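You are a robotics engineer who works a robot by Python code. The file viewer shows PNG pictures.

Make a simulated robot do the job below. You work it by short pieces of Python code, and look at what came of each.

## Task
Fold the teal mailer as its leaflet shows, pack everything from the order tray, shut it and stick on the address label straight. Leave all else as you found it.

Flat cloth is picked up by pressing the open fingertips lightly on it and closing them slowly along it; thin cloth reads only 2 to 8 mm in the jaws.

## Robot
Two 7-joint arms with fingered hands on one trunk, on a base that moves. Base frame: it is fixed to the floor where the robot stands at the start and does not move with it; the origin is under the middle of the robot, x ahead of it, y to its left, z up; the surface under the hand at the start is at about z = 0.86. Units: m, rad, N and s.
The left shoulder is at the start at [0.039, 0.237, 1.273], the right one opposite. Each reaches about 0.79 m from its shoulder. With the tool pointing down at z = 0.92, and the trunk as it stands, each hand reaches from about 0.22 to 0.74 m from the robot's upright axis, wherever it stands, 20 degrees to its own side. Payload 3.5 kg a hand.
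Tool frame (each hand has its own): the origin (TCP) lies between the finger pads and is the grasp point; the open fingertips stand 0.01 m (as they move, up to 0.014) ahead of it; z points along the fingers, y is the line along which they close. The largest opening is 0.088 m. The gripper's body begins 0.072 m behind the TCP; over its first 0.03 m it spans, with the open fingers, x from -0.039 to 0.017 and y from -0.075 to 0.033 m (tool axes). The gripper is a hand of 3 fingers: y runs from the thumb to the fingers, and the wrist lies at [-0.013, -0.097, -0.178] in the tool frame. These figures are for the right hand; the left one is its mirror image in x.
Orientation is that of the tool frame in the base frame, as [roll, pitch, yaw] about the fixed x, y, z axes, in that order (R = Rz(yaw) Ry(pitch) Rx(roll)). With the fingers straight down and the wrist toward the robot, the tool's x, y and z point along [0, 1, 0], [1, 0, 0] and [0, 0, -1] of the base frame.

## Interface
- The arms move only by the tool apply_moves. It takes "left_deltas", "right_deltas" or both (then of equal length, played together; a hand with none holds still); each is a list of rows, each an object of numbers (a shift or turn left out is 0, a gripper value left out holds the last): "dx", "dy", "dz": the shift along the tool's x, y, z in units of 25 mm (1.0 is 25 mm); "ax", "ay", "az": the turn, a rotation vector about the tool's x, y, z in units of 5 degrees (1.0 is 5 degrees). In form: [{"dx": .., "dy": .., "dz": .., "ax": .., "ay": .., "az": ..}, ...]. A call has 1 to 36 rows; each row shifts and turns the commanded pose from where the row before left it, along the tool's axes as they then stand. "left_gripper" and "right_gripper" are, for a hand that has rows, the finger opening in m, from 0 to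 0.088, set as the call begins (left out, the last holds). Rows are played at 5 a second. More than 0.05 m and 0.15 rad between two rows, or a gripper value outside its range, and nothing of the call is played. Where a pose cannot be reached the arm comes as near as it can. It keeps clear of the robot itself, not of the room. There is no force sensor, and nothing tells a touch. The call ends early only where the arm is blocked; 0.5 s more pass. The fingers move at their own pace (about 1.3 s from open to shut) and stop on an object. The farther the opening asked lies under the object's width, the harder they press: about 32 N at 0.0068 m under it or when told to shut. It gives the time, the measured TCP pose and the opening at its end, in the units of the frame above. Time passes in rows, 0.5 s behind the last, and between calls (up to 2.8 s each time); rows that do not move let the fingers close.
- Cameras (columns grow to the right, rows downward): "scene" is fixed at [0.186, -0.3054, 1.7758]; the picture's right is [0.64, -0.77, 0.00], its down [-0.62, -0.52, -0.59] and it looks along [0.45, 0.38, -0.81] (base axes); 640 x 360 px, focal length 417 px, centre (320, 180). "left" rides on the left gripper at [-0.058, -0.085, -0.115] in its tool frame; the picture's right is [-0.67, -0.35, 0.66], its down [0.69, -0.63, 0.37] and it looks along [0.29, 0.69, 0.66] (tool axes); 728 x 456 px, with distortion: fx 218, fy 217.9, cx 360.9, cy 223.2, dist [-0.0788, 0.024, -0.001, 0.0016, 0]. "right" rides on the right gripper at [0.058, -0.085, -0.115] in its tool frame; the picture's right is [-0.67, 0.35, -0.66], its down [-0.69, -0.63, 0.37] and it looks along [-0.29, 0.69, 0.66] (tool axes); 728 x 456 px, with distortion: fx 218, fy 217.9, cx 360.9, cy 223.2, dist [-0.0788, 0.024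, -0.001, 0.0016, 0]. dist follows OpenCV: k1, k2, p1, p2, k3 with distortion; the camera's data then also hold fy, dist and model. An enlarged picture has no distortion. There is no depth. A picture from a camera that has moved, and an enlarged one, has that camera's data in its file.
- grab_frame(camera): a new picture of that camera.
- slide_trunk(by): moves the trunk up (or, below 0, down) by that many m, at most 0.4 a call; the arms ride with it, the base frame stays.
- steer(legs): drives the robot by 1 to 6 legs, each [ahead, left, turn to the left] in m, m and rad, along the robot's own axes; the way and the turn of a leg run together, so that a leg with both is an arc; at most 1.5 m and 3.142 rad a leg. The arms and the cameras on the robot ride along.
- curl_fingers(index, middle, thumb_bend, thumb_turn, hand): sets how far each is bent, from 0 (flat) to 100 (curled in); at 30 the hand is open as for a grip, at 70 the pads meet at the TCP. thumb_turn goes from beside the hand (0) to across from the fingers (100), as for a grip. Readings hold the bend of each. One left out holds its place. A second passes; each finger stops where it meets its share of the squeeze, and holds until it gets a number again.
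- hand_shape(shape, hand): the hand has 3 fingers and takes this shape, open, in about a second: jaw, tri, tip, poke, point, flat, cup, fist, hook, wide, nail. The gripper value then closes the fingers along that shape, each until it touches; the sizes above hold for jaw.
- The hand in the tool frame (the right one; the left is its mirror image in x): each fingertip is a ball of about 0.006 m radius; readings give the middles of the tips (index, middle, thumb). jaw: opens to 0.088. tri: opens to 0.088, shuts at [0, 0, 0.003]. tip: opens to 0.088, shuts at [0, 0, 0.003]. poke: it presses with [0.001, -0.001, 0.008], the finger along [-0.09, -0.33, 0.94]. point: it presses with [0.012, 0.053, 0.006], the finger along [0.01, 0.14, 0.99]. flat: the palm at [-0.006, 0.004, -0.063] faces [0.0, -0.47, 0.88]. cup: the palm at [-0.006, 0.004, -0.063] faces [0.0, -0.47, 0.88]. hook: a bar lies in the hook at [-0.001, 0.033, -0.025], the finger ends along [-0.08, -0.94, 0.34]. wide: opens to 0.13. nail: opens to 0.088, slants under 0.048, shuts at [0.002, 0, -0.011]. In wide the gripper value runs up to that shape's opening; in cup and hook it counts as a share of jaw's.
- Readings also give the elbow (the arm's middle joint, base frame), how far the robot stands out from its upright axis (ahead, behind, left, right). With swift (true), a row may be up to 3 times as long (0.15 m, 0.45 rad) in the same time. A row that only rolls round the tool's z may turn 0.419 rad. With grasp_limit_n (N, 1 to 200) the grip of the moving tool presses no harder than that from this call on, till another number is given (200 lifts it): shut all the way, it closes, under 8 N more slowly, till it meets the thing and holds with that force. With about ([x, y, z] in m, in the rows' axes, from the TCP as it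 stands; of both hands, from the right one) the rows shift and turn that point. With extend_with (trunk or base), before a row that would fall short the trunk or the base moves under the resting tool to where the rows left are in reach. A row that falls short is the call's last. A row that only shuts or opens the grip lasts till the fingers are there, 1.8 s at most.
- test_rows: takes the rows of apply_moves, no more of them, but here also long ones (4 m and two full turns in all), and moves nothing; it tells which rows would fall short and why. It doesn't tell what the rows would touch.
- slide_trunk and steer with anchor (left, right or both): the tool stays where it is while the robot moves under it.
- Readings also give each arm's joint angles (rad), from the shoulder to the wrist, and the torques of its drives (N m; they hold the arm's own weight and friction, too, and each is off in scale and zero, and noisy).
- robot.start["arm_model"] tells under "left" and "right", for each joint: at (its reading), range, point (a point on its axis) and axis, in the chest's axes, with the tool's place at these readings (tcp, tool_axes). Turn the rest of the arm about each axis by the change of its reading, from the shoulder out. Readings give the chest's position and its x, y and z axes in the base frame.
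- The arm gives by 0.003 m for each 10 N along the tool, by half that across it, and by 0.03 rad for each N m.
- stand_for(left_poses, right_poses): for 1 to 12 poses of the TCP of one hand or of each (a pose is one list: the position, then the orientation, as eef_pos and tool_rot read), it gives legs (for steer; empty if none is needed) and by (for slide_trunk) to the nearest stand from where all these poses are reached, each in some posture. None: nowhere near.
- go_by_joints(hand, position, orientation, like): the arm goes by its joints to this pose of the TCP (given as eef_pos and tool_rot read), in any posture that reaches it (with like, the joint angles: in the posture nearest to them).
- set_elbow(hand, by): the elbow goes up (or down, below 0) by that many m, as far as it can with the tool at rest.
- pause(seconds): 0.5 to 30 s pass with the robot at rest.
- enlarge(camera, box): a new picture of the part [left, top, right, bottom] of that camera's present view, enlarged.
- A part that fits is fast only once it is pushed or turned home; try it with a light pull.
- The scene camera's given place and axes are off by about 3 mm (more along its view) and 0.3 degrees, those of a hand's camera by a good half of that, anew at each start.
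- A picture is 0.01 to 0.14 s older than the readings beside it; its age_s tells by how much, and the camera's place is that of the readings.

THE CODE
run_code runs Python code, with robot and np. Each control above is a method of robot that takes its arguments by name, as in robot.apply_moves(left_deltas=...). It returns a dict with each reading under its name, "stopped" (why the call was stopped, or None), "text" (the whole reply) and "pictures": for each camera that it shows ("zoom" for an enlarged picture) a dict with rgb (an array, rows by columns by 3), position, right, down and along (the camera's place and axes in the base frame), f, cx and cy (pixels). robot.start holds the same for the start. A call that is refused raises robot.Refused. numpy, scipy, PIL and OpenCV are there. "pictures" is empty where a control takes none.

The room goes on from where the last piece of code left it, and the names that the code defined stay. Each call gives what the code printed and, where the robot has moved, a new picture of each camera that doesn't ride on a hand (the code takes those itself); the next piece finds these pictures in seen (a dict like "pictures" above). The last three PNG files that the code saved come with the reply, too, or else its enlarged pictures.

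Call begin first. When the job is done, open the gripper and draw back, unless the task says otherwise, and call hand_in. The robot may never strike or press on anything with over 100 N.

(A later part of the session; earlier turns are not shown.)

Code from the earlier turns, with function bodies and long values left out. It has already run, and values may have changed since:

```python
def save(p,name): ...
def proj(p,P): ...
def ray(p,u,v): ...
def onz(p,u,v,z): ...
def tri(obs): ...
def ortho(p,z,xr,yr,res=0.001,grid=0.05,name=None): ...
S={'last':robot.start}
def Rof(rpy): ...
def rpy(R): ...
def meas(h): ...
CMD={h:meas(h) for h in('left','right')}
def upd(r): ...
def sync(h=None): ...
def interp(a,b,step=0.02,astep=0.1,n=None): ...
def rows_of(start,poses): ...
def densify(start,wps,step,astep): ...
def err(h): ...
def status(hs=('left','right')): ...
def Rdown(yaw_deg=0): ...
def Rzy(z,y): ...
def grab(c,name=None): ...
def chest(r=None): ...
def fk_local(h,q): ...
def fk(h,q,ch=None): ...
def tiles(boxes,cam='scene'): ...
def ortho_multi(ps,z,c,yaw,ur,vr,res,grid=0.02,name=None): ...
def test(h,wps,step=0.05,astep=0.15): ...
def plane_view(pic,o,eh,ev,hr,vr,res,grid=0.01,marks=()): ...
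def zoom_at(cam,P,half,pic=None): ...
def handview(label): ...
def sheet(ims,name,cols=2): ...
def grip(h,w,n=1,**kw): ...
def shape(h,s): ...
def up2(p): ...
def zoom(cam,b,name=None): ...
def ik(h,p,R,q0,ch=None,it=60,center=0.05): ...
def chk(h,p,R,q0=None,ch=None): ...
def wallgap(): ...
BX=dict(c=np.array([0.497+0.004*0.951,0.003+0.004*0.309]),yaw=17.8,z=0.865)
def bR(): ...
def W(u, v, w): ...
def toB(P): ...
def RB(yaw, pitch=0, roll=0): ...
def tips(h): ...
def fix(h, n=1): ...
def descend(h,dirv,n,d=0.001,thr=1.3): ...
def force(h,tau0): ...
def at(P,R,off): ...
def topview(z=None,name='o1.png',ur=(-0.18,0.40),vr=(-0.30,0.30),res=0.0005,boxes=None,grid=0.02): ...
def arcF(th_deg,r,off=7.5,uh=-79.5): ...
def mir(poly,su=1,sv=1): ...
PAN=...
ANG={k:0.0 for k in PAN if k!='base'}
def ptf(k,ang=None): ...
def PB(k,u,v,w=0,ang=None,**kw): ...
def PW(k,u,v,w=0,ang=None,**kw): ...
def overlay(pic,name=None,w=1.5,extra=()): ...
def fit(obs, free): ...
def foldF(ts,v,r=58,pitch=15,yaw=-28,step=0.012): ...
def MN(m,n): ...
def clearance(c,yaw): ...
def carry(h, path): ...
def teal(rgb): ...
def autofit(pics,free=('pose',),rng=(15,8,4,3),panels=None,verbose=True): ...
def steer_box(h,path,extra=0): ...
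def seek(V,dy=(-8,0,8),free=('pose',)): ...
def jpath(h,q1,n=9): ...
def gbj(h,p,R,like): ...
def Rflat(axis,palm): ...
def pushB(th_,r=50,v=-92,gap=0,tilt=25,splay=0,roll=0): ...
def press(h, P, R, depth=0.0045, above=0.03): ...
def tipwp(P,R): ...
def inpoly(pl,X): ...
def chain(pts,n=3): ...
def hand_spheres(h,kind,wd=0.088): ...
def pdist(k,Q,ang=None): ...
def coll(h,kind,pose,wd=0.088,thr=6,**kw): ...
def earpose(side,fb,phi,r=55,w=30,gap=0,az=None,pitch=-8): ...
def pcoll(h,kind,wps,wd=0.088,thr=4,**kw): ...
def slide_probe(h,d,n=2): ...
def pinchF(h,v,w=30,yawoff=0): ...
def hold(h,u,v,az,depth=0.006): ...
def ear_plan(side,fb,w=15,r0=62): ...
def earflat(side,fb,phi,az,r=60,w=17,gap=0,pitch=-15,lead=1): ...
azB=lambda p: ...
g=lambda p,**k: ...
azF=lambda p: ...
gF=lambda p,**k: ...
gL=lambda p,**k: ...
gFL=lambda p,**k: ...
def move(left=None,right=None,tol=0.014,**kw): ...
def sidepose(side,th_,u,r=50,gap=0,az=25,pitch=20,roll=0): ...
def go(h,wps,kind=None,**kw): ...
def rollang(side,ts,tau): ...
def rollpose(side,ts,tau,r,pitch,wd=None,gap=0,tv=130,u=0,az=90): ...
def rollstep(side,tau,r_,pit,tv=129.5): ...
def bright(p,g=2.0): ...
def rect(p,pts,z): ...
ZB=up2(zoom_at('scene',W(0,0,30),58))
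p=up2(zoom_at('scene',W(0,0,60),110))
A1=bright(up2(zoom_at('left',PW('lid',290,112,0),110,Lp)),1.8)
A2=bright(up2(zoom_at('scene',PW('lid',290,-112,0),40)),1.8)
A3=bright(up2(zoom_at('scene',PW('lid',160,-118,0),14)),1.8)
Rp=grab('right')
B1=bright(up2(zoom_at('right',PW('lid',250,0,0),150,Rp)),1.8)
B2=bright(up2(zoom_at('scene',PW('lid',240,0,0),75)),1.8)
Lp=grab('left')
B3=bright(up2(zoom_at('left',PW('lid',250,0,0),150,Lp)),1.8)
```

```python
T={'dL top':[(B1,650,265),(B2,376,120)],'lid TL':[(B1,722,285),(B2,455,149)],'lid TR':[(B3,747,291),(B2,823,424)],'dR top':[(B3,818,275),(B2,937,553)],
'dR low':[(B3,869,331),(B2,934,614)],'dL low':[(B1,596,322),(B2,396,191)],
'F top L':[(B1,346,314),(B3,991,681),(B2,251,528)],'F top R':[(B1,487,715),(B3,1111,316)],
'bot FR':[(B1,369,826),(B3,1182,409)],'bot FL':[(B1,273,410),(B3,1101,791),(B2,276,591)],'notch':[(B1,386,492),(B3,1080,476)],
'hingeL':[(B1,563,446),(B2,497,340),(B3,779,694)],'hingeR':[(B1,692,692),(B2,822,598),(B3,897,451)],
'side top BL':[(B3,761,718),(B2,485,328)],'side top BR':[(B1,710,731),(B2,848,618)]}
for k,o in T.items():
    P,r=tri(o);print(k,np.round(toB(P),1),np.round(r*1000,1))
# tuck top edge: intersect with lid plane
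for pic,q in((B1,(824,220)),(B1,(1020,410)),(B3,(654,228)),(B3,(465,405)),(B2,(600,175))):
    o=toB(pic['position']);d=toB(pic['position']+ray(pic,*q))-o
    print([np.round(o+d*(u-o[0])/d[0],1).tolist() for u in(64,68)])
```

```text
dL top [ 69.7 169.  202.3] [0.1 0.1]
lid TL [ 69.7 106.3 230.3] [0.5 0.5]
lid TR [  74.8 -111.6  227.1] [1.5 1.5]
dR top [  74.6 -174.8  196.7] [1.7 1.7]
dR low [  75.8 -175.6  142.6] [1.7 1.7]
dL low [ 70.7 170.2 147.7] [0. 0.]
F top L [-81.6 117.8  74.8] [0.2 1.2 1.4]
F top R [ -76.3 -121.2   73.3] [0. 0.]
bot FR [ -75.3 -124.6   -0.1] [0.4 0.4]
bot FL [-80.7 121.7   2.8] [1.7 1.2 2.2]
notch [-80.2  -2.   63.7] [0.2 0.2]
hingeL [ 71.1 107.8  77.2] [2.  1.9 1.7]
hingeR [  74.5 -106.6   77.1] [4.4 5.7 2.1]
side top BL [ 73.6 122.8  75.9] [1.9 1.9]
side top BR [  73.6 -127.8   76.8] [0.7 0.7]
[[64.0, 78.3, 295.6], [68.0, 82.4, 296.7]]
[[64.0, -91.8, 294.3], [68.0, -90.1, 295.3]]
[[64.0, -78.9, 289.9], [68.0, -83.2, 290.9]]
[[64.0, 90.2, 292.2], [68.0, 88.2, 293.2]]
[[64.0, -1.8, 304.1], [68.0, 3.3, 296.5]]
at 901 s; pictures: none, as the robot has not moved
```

```python
PAN['lid']=('B',((150.5,0),(0,-1)),[(150.5,-112),(305.5,-112),(305.5,112),(150.5,112)])
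PAN['tuck']=('lid',((305.5,0),(0,-1)),[(305.5,-107),(351,-107),(365,-101),(372.5,-87),(372.5,87),(365,101),(351,107),(305.5,107)])
for k,s in(('dL',1),('dR',-1)):
    PAN[k]=(PAN[k][0],PAN[k][1],[(a,s*b) for a,b in[(153,112),(154.5,122),(159.5,131),(168.5,142),(179.5,152),(198,164),(219,175),(276,175),(299,112)]])
BX['yaw']=-1.2;ANG.update(F=89,B=89,lid=4)
Lp=up2(grab('left'));Rp=up2(grab('right'))
autofit([Rp,Lp],free=('pose','lid'),rng=(8,4,3),panels=['F','lid','tuck','dR','dL','SR','SL'])
overlay(B1,'a.png');overlay(B3,'b.png')
def tuckpose(tau,lid,r=42,v=-25,lag=0):
    P=PW('tuck',305.5+r,v,0,tuck=tau,lid=lid)
    pitch=ANG['B']+lid+tau-90-lag
    return (P,RB(0,pitch))
l0=ANG['lid']
tk=[(t,l0+(-4-l0)*t/95) for t in(0,10,20,35,50,65,80,88,95)]
tp=[tuckpose(t,l,lag=-4 if 0<t<85 else 0) for t,l in tk]
for (t,l),q in zip(tk,tp): print(t,np.round(toB(q[0])),coll('right','jaw',q,0.003,thr=8,tuck=t,lid=l))
ap=[(W(-40,-110,260),RB(25,10)),(tp[0][0]+[0,0,0.06],tp[0][1])]
pcoll('right','jaw',ap+tp[:1],wd=0.03)
print(test('right',ap+tp))
```

```text
autofit [0.4603 0.0942] -1.0 {'lid': 6.4} n 403 med 0.75
0 [ 62. -25. 268.] ['index-tuck:-0', 'middle-tuck:-0', 'thumb-tuck:1']
10 [ 58. -25. 267.] ['index-tuck:0', 'middle-tuck:0', 'thumb-tuck:1']
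20 [ 55. -25. 265.] ['index-tuck:0', 'middle-tuck:0', 'thumb-tuck:1']
35 [ 51. -25. 260.] ['index-tuck:0', 'middle-tuck:0', 'thumb-tuck:1']
50 [ 48. -25. 254.] ['index-tuck:0', 'middle-tuck:0', 'thumb-tuck:1']
65 [ 47. -25. 245.] ['index-tuck:0', 'middle-tuck:0', 'thumb-tuck:1']
80 [ 48. -25. 236.] ['index-tuck:0', 'middle-tuck:0', 'thumb-tuck:1']
88 [ 50. -25. 231.] ['index-tuck:-0', 'middle-tuck:0', 'thumb-tuck:1']
95 [ 52. -25. 226.] ['index-tuck:-0', 'middle-tuck:0', 'thumb-tuck:1']
every row is in reach
right fingertips at the last pose, as now bent (base frame): [[0.515, 0.072, 1.136], [0.514, 0.058, 1.138], [0.513, 0.067, 1.038]]
at 901 s; pictures: scene, a.png, b.png
```

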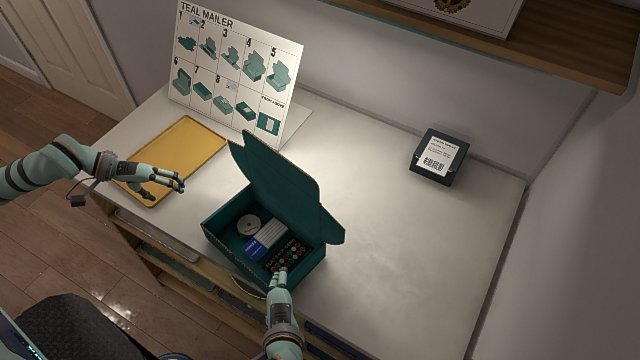

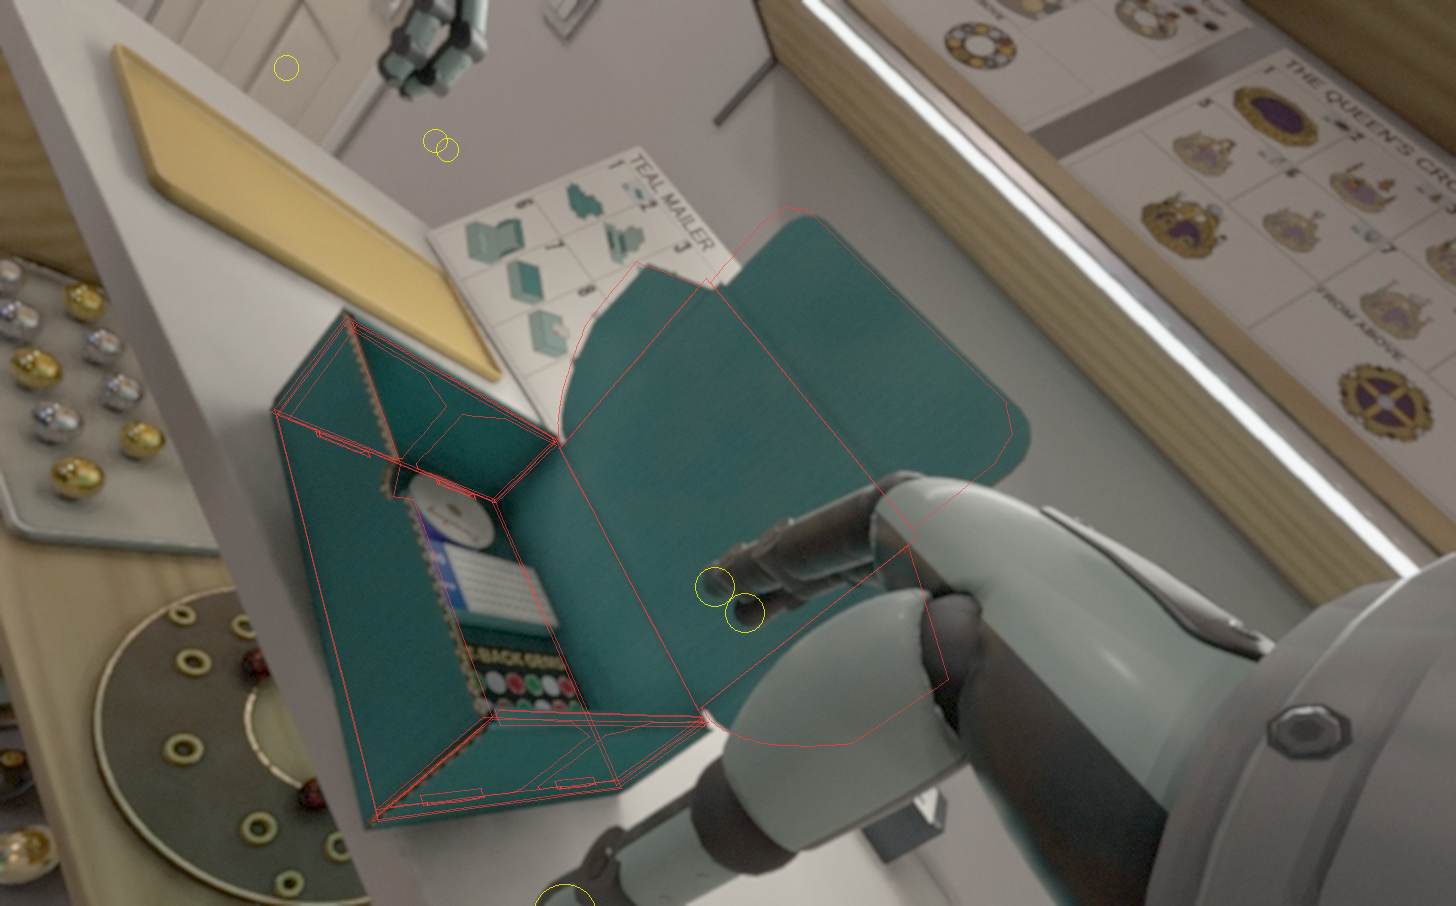

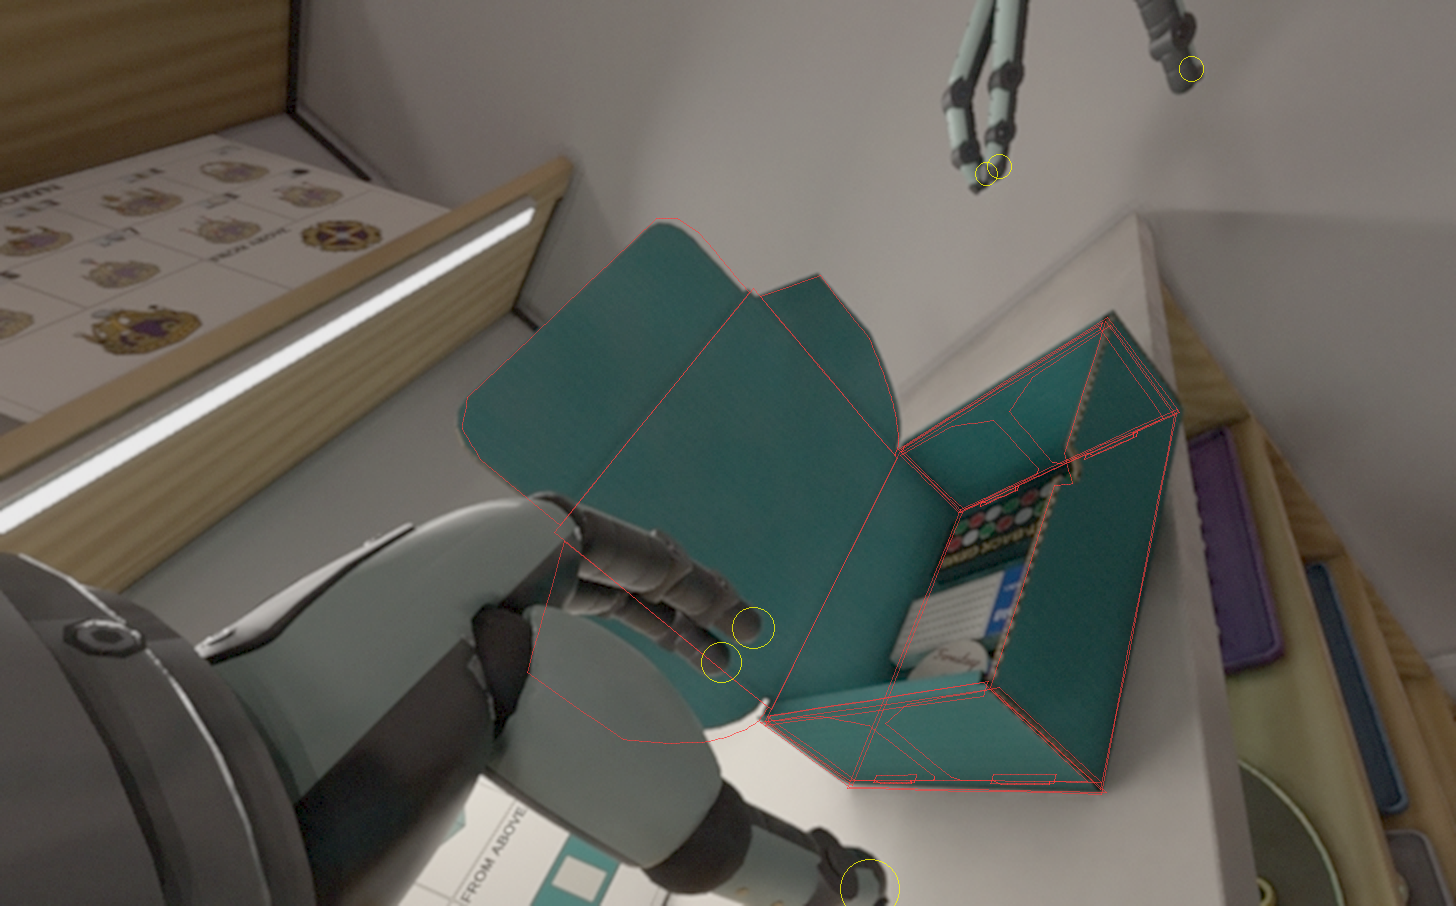

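```python
ANG['lid']=4.0;l0=4.0
tk=[(t,l0+(-4-l0)*t/95) for t in(0,10,20,35,50,65,80,88,95)]
tp=[tuckpose(t,l,lag=-4 if 0<t<85 else 0) for t,l in tk]
Rh=RB(-80);Ph=W(-48,66,10.5)
print(coll('left','jaw',(Ph,Rh),0.0,thr=12))
go('left',[(W(-70,130,150),RB(-70,5)),(Ph+[0,0,0.10],Rh)],lg=0.004,quiet=True)
go('left',[(Ph+[0,0,0.015],Rh)],step=0.012);fix('left')
tauL=np.array(S['last']['left_joint torques'])
move(left=[(Ph-[0,0,0.004],Rh)],step=0.004);print(np.round(toB(tips('left')),1),force('left',tauL))
ap=[(W(-40,-110,260),RB(25,10)),(tp[0][0]+[-0.01,0,0.06],tp[0][1]),(tp[0][0]+[0,0,0.045],tp[0][1])]
go('right',ap,rg=0.034);fix('right')
go('right',tp[:1],step=0.008)
Rp=grab('right');overlay(bright(up2(Rp),1.6),'a.png')
overlay(bright(up2(zoom_at('scene',PW('lid',260,0,0),85)),1.6),'b.png');print(wallgap())
```

```text
['index-base:-0', 'index-table:3', 'middle-base:-0', 'middle-table:3', 'thumb-base:-0', 'thumb-F:11', 'thumb-table:3']
left pos [0.4146 0.1611 0.8903] err mm [1.2 0.1 2.3] deg [ 0.1 -0.2  0.1] w 0.0053 q [ 0.88  0.41 -0.8   1.48  1.59 -1.38 -0.18] t 906.3
left pos [0.413 0.159 0.873] err mm [-0.4 -2.   4. ] deg [ 0.  -0.1 -0.1] w 0.0054 q [ 0.86  0.39 -0.81  1.44  1.57 -1.35 -0.23] t 908.4
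[[-52.3  55.2   7.1]
 [-38.   57.8   7.5]
 [-50.4  72.6   8.4]] [ 0.42    4.8858 16.5736]
right pos [0.5286 0.0663 1.1746] err mm [-1.2 -1.7 -1.1] deg [-0.2 -0.  -0.3] w 0.0347 q [ 1.39  0.68 -0.7   1.62  1.57 -2.17  1.75] t 912.3
right pos [0.5302 0.0693 1.1324] err mm [0.4 1.3 1.7] deg [ 0.1 -0.1  0.2] w 0.0347 q [ 1.3   0.66 -0.7   1.66  1.46 -2.1   1.72] t 915.2
0.2042861019732108
at 915 s; pictures: scene, a.png, b.png
```

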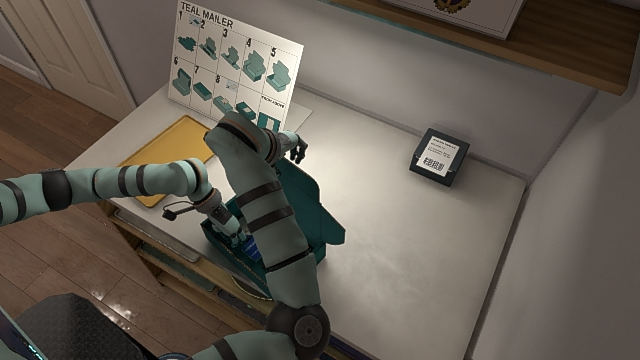

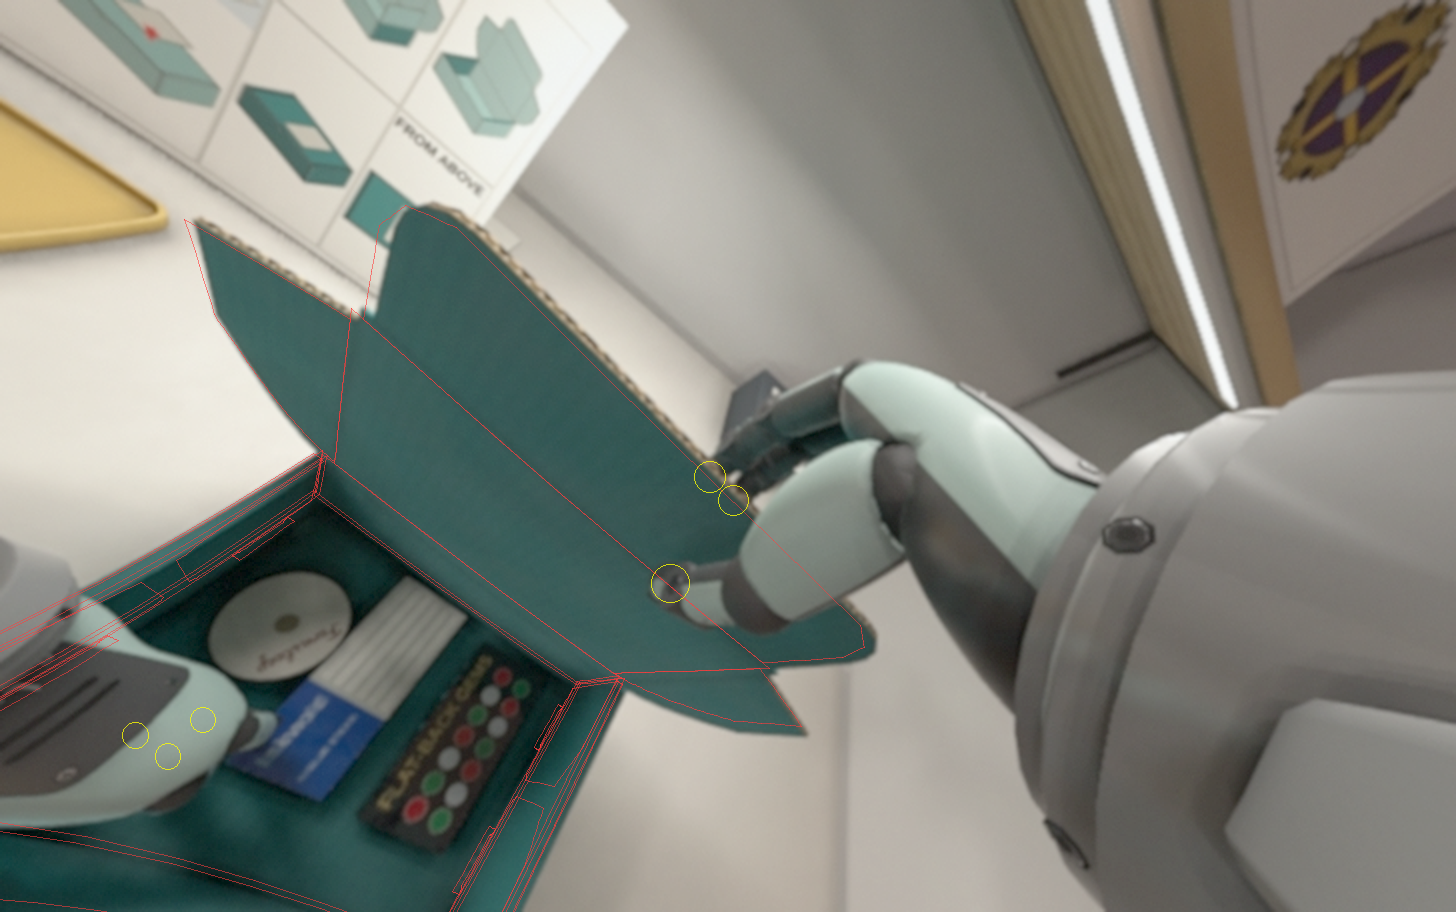

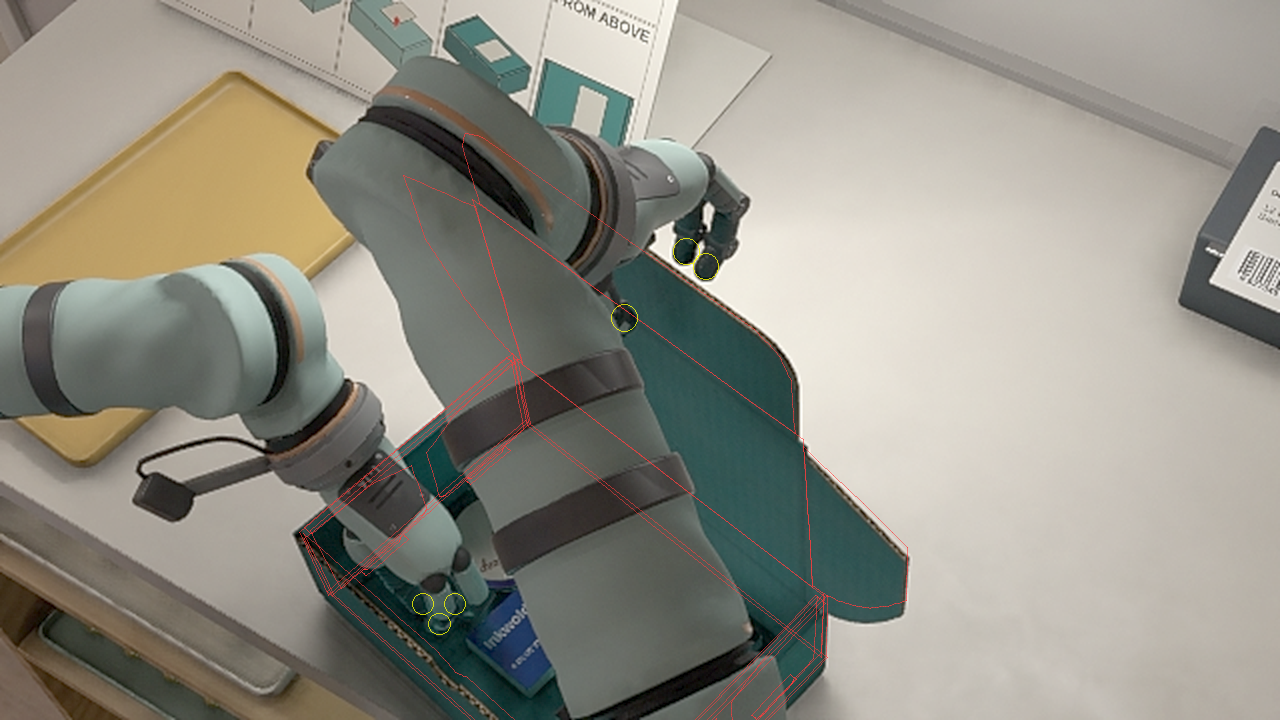

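```python
grip('right',0.0,n=3,grasp_limit_n=16);print(S['last']['right_width'])
move(right=tp[1:5],step=0.005,astep=0.06)
ANG.update(tuck=50,lid=tk[4][1])
Lp=grab('left');Rp=grab('right');overlay(bright(up2(Rp),1.6),'a.png');overlay(bright(up2(Lp),1.6),'c.png')
overlay(bright(up2(zoom_at('scene',PW('lid',260,0,0),85)),1.6),'b.png');print(wallgap())
```

```text
0.0
right pos [0.5099 0.0691 1.1213] err mm [-1.9  0.8  4.7] deg [ 0.2 -0.4  0.2] w 0.0 q [ 1.    0.75 -0.99  2.1   0.22 -1.8   1.95] t 920.8
0.16499959317360147
at 921 s; pictures: scene, a.png, c.png, b.png
```

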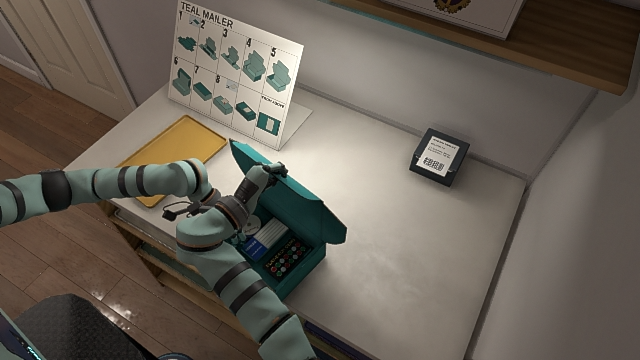

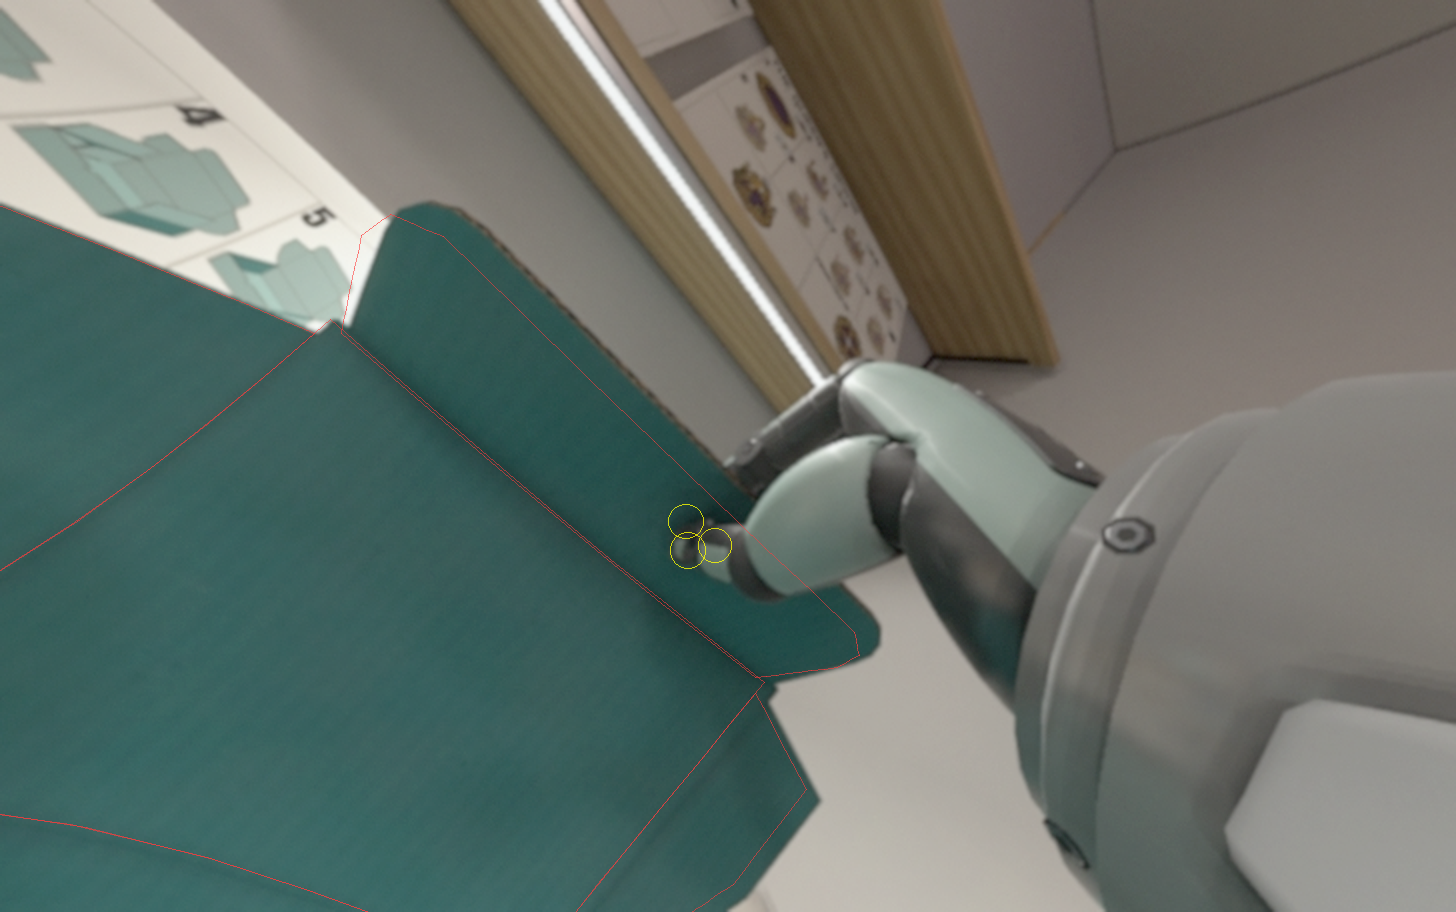

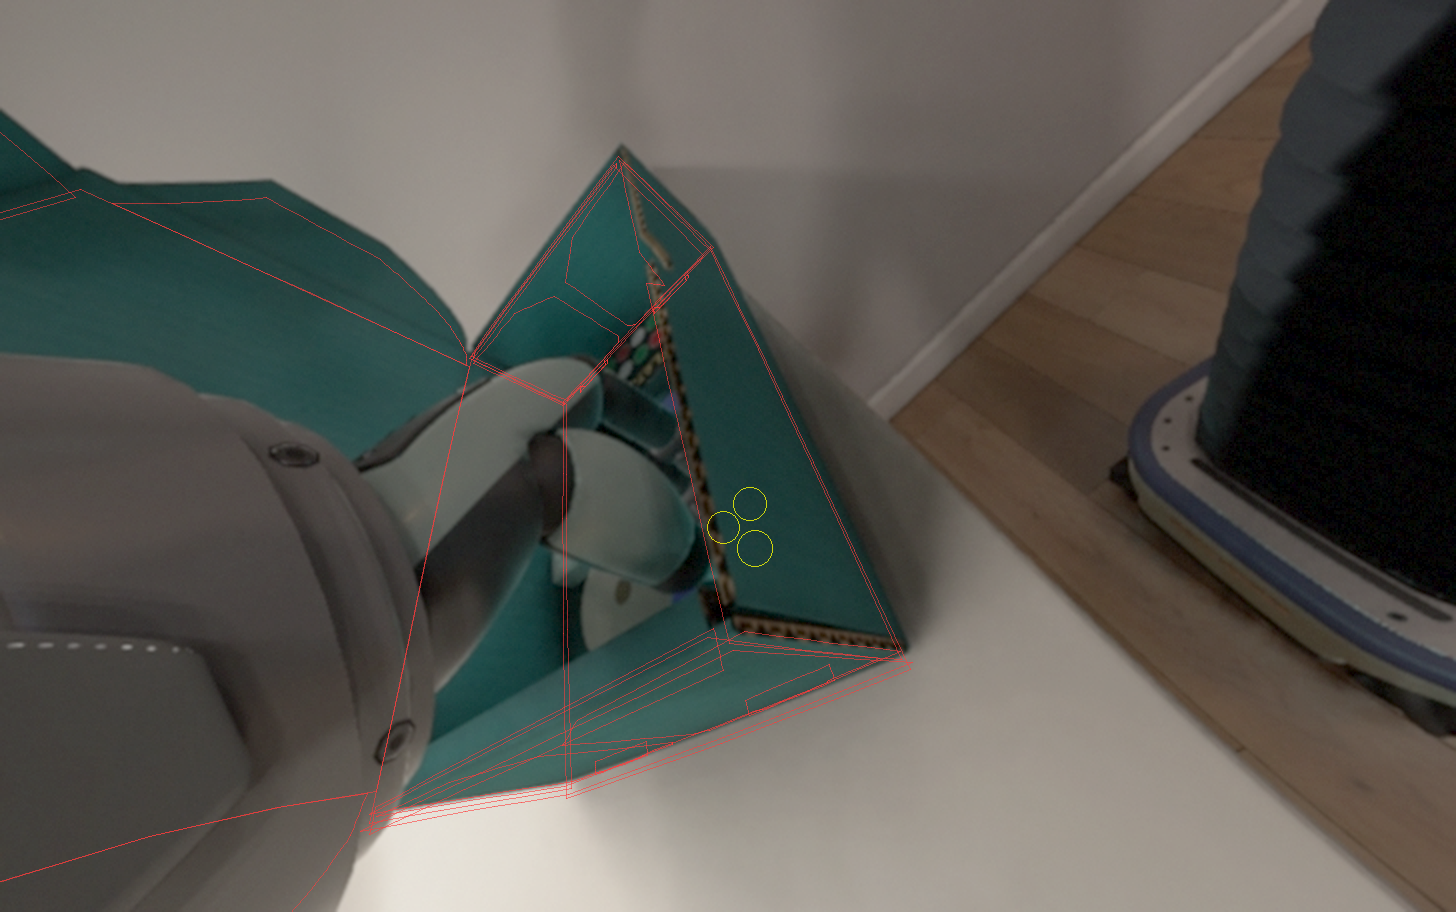

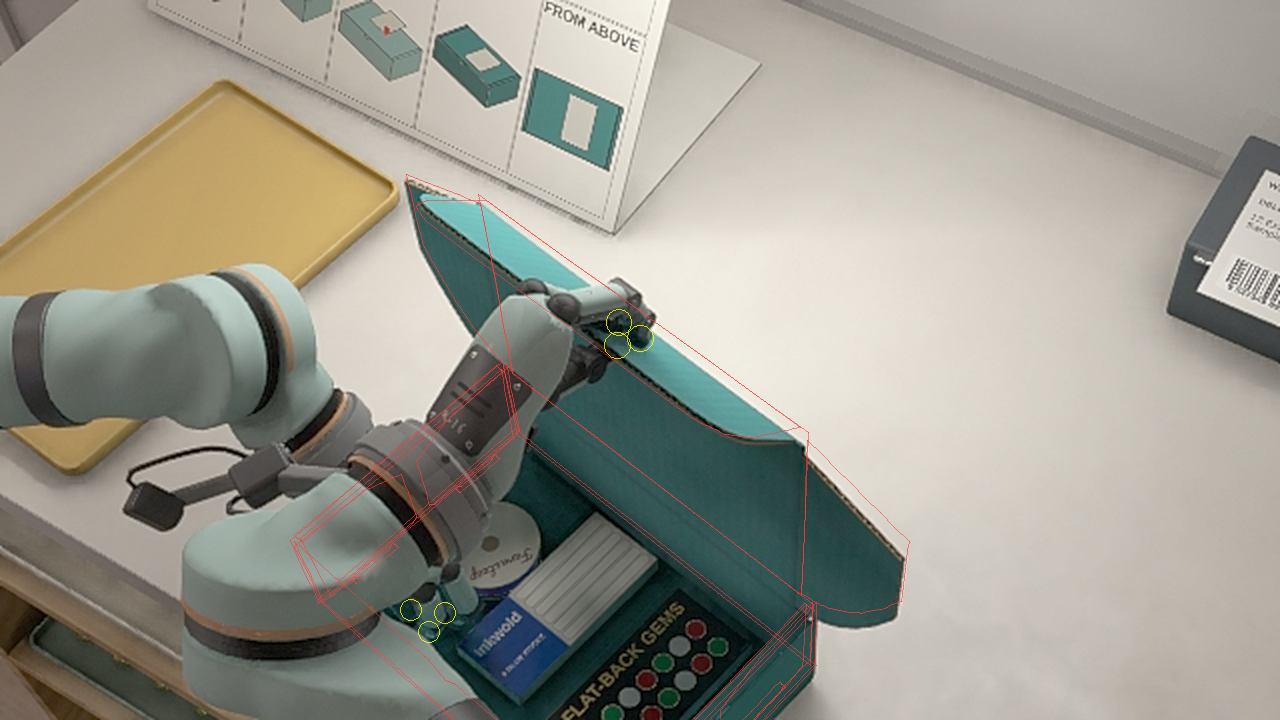

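```python
def hgap(pl,pr,wl=0.004,wr=0.004,kl='jaw',kr='jaw'):
    out=[]
    for a,A in hand_spheres('left',kl,wl).items():
        PA=pl[0]*1000+A[:,:3]@pl[1].T
        for b,B in hand_spheres('right',kr,wr).items():
            PB_=pr[0]*1000+B[:,:3]@pr[1].T
            d=(np.linalg.norm(PA[:,None]-PB_[None],axis=-1)-A[:,3][:,None]-B[:,3][None]).min();out.append((round(float(d)),a,b))
    return sorted(out)[:2]
for q in tp[4:]: print(hgap(CMD['left'],q))
move(right=tp[5:],step=0.005,astep=0.06)
ANG.update(tuck=92,lid=-3)
Lp=grab('left');Rp=grab('right');overlay(bright(up2(Rp),1.6),'a.png')
overlay(bright(up2(zoom_at('scene',PW('lid',260,0,0),85)),1.6),'b.png');print(wallgap())
```

```text
[(85, 'wrist', 'cam'), (113, 'flange', 'cam')]
[(66, 'wrist', 'cam'), (81, 'flange', 'cam')]
[(54, 'flange', 'cam'), (55, 'wrist', 'cam')]
[(47, 'flange', 'cam'), (52, 'palm', 'cam')]
[(35, 'palm', 'cam'), (40, 'flange', 'cam')]
right pos [0.511  0.069  1.0919] err mm [-0.6  0.7  3.5] deg [ 0.2 -0.5  0.2] w 0.0 q [ 0.91  0.66 -1.29  1.73 -0.69 -1.83  2.46] t 923.8
0.18765457920097445
at 924 s; pictures: scene, a.png, b.png
```

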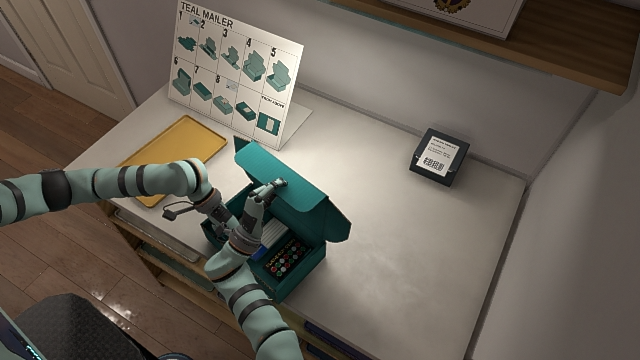

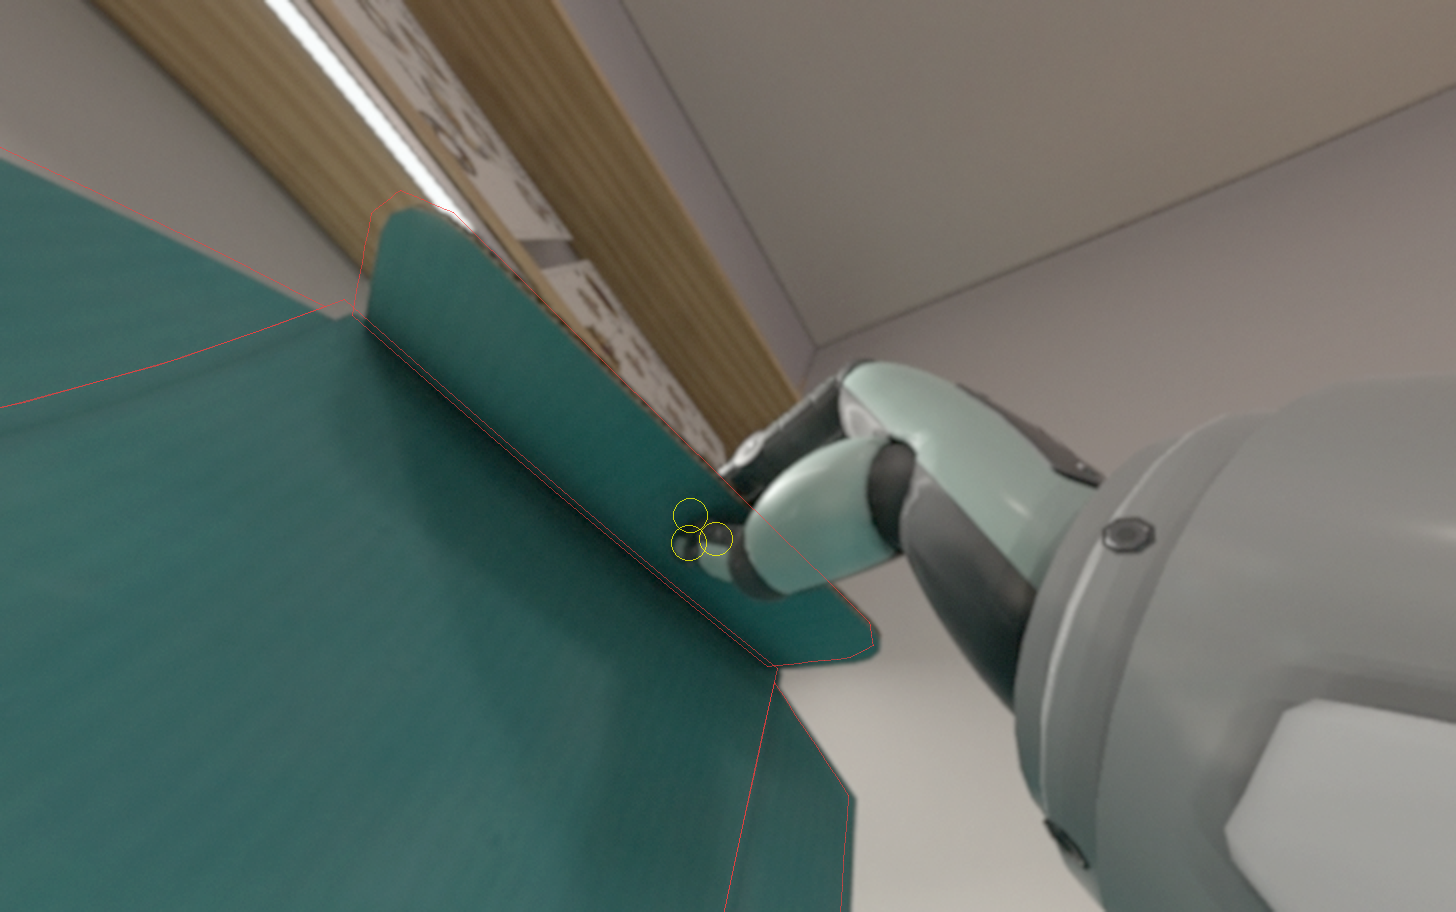

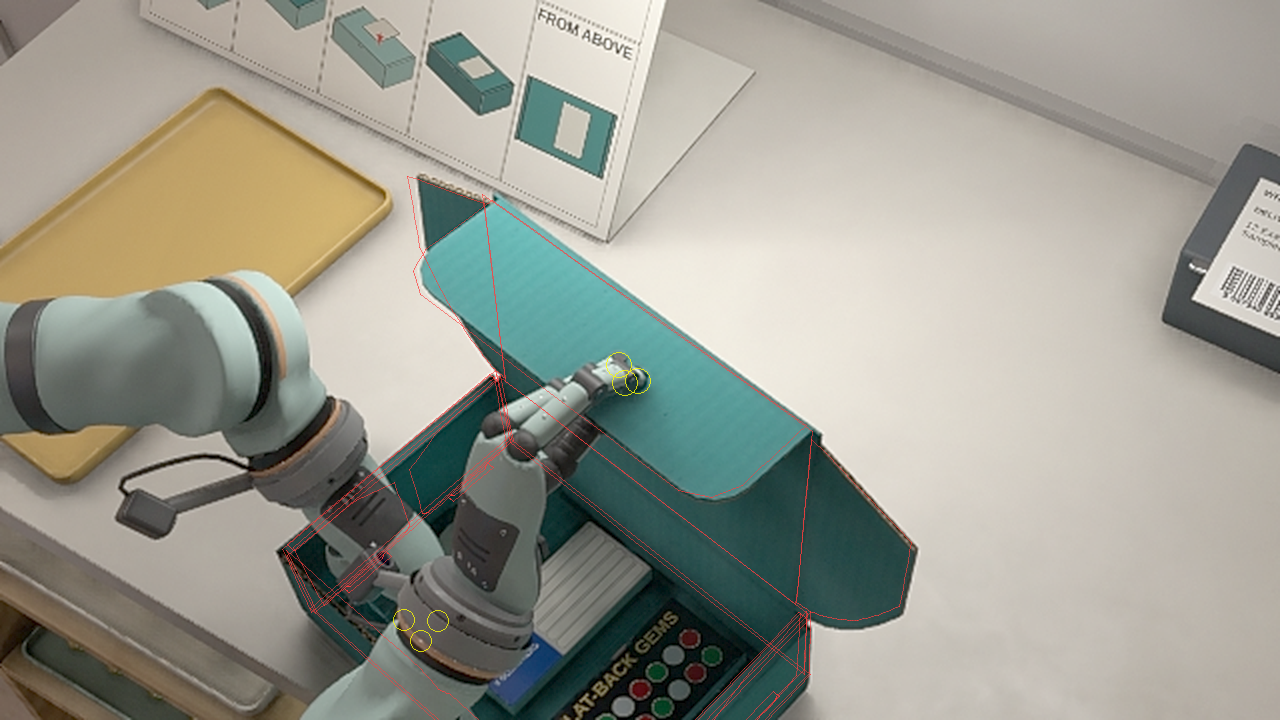

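```python
back=[tuckpose(t,l) for t,l in((85,-3),(72,-1),(60,1))]
move(right=back,step=0.005,astep=0.06,quiet=True)
grip('right',0.04,n=2)
q=back[-1]
move(right=[(q[0]-q[1][:,2]*0.055,q[1])],step=0.01,quiet=True)
go('right',[(W(-90,-150,230),RB(35,35)),(W(-80,-210,180),RB(50,20))])
move(left=[(Ph+[0,0,0.012],Rh)],step=0.005,quiet=True)
move(left=[(Ph+[0,0,0.11],Rh),(W(-80,210,170),RB(-50,20))],lg=0.04)
ANG.update(tuck=58,lid=2)
p=up2(zoom_at('scene',W(0,0,80),110));Lp=up2(grab('left'));Rp=up2(grab('right'))
autofit([p,Rp,Lp],free=('pose','lid','tuck'),panels=['F','lid','tuck','dR','dL','SR','SL','base'])
overlay(bright(p,1.5),'b.png');overlay(bright(Lp,1.5),'c.png');overlay(bright(Rp,1.5),'a.png')
```

```text
right hand would fall short: row 1 (row 1: joint 4 at its end (1 is at the shoulder); short by 0.081 m and 0.384 rad; another posture of the arm reaches the last pose; with extend_with the robot looks for a place from which the rows are in reach)
right fingertips at the last pose, as now bent (base frame): [[0.391, -0.091, 1.049], [0.403, -0.101, 1.049], [0.363, -0.132, 1.031]]
Traceback (most recent call last):
  File "code151", line 6, in <module>
    go('right',[(W(-90,-150,230),RB(35,35)),(W(-80,-210,180),RB(50,20))])
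    ~~^^^^^^^^^^^^^^^^^^^^^^^^^^^^^^^^^^^^^^^^^^^^^^^^^^^^^^^^^^^^^^^^^^^
  File "code95", line 4, in go
    if 'every row' not in t: print(t);raise RuntimeError('not in reach')
                                      ^^^^^^^^^^^^^^^^^^^^^^^^^^^^^^^^^^
RuntimeError: not in reach
at 931 s; pictures: scene
```

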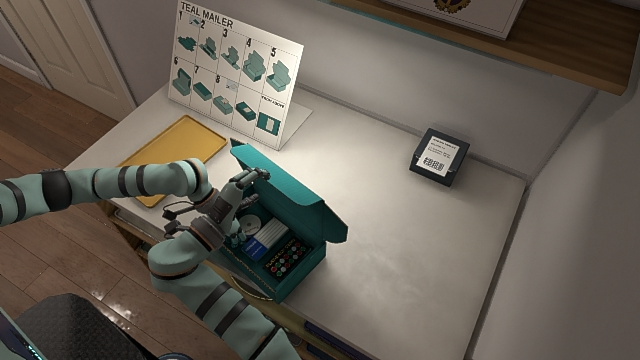

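```python
print(toB(CMD['right'][0]),S['last']['right_joint angles'])
for wps in ([(W(-15,-130,270),RB(25,40)),(W(-30,-230,200),RB(55,25))],[(W(-15,-140,280),RB(20,30)),(W(-20,-240,220),RB(50,20))],[(W(-10,-120,290),RB(35,45)),(W(-20,-240,220),RB(60,40))]):
    print(test('right',wps)[:150]);pcoll('right','jaw',wps,wd=0.04)
```

```text
[ -3.7566 -25.     274.9891] [0.901, 0.719, -0.995, 2.283, 0.073, -1.946, 1.941]
every row is in reach
right fingertips at the last pose, as now bent (base frame): [[0.439, -0.112, 1.071], [0.451, -0.12, 1.071], [0.415, -0.153, 1.0
every row is in reach
right fingertips at the last pose, as now bent (base frame): [[0.451, -0.122, 1.089], [0.462, -0.132, 1.089], [0.422, -0.163, 1.
every row is in reach
right fingertips at the last pose, as now bent (base frame): [[0.445, -0.124, 1.097], [0.458, -0.131, 1.097], [0.428, -0.161, 1.
at 931 s; pictures: scene
```

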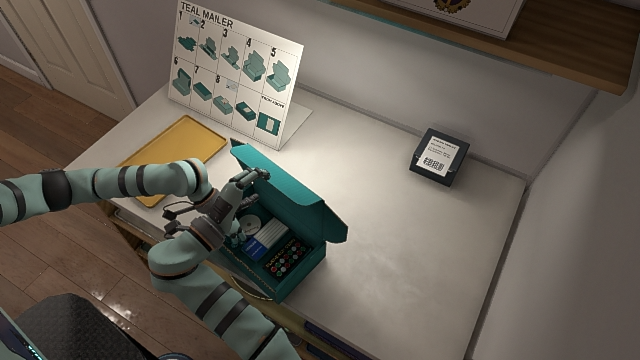

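```python
ANG.update(tuck=58,lid=2)
wps=[(W(-15,-60,290),RB(8,45)),(W(-15,-140,280),RB(25,35)),(W(-30,-240,200),RB(55,25))]
go('right',wps,'jaw',wd=0.04);print(wallgap())
move(left=[(Ph+[0,0,0.012],Rh)],step=0.005,quiet=True)
move(left=[(Ph+[0,0,0.11],Rh),(W(-50,240,180),RB(-55,25))],lg=0.04)
p=up2(zoom_at('scene',W(0,0,80),110));Lp=up2(grab('left'));Rp=up2(grab('right'))
autofit([p,Rp,Lp],free=('pose','lid','tuck'),panels=['F','lid','tuck','dR','dL','SR','SL','base'])
overlay(bright(p,1.5),'b.png');overlay(bright(Lp,1.5),'c.png');overlay(bright(Rp,1.5),'a.png')
```

```text
right pos [ 0.425  -0.1461  1.0622] err mm [-1.1 -0.9 -0.3] deg [0.2 0.1 0.4] w 0.04 q [ 0.21  1.18  0.05  1.86  2.18 -1.11 -0.39] t 934.6
0.057520229235984724
left pos [0.4134 0.3344 1.0383] err mm [-1.1 -0.6 -4.2] deg [ 0.2 -0.1 -0. ] w 0.039 q [ 0.49  0.86 -0.23  1.98  1.75 -1.17 -0.08] t 940.0
autofit [0.4584 0.0936] -1.73 {'lid': 1.1, 'tuck': 60.2} n 708 med 0.85
at 940 s; pictures: scene, b.png, c.png, a.png
```

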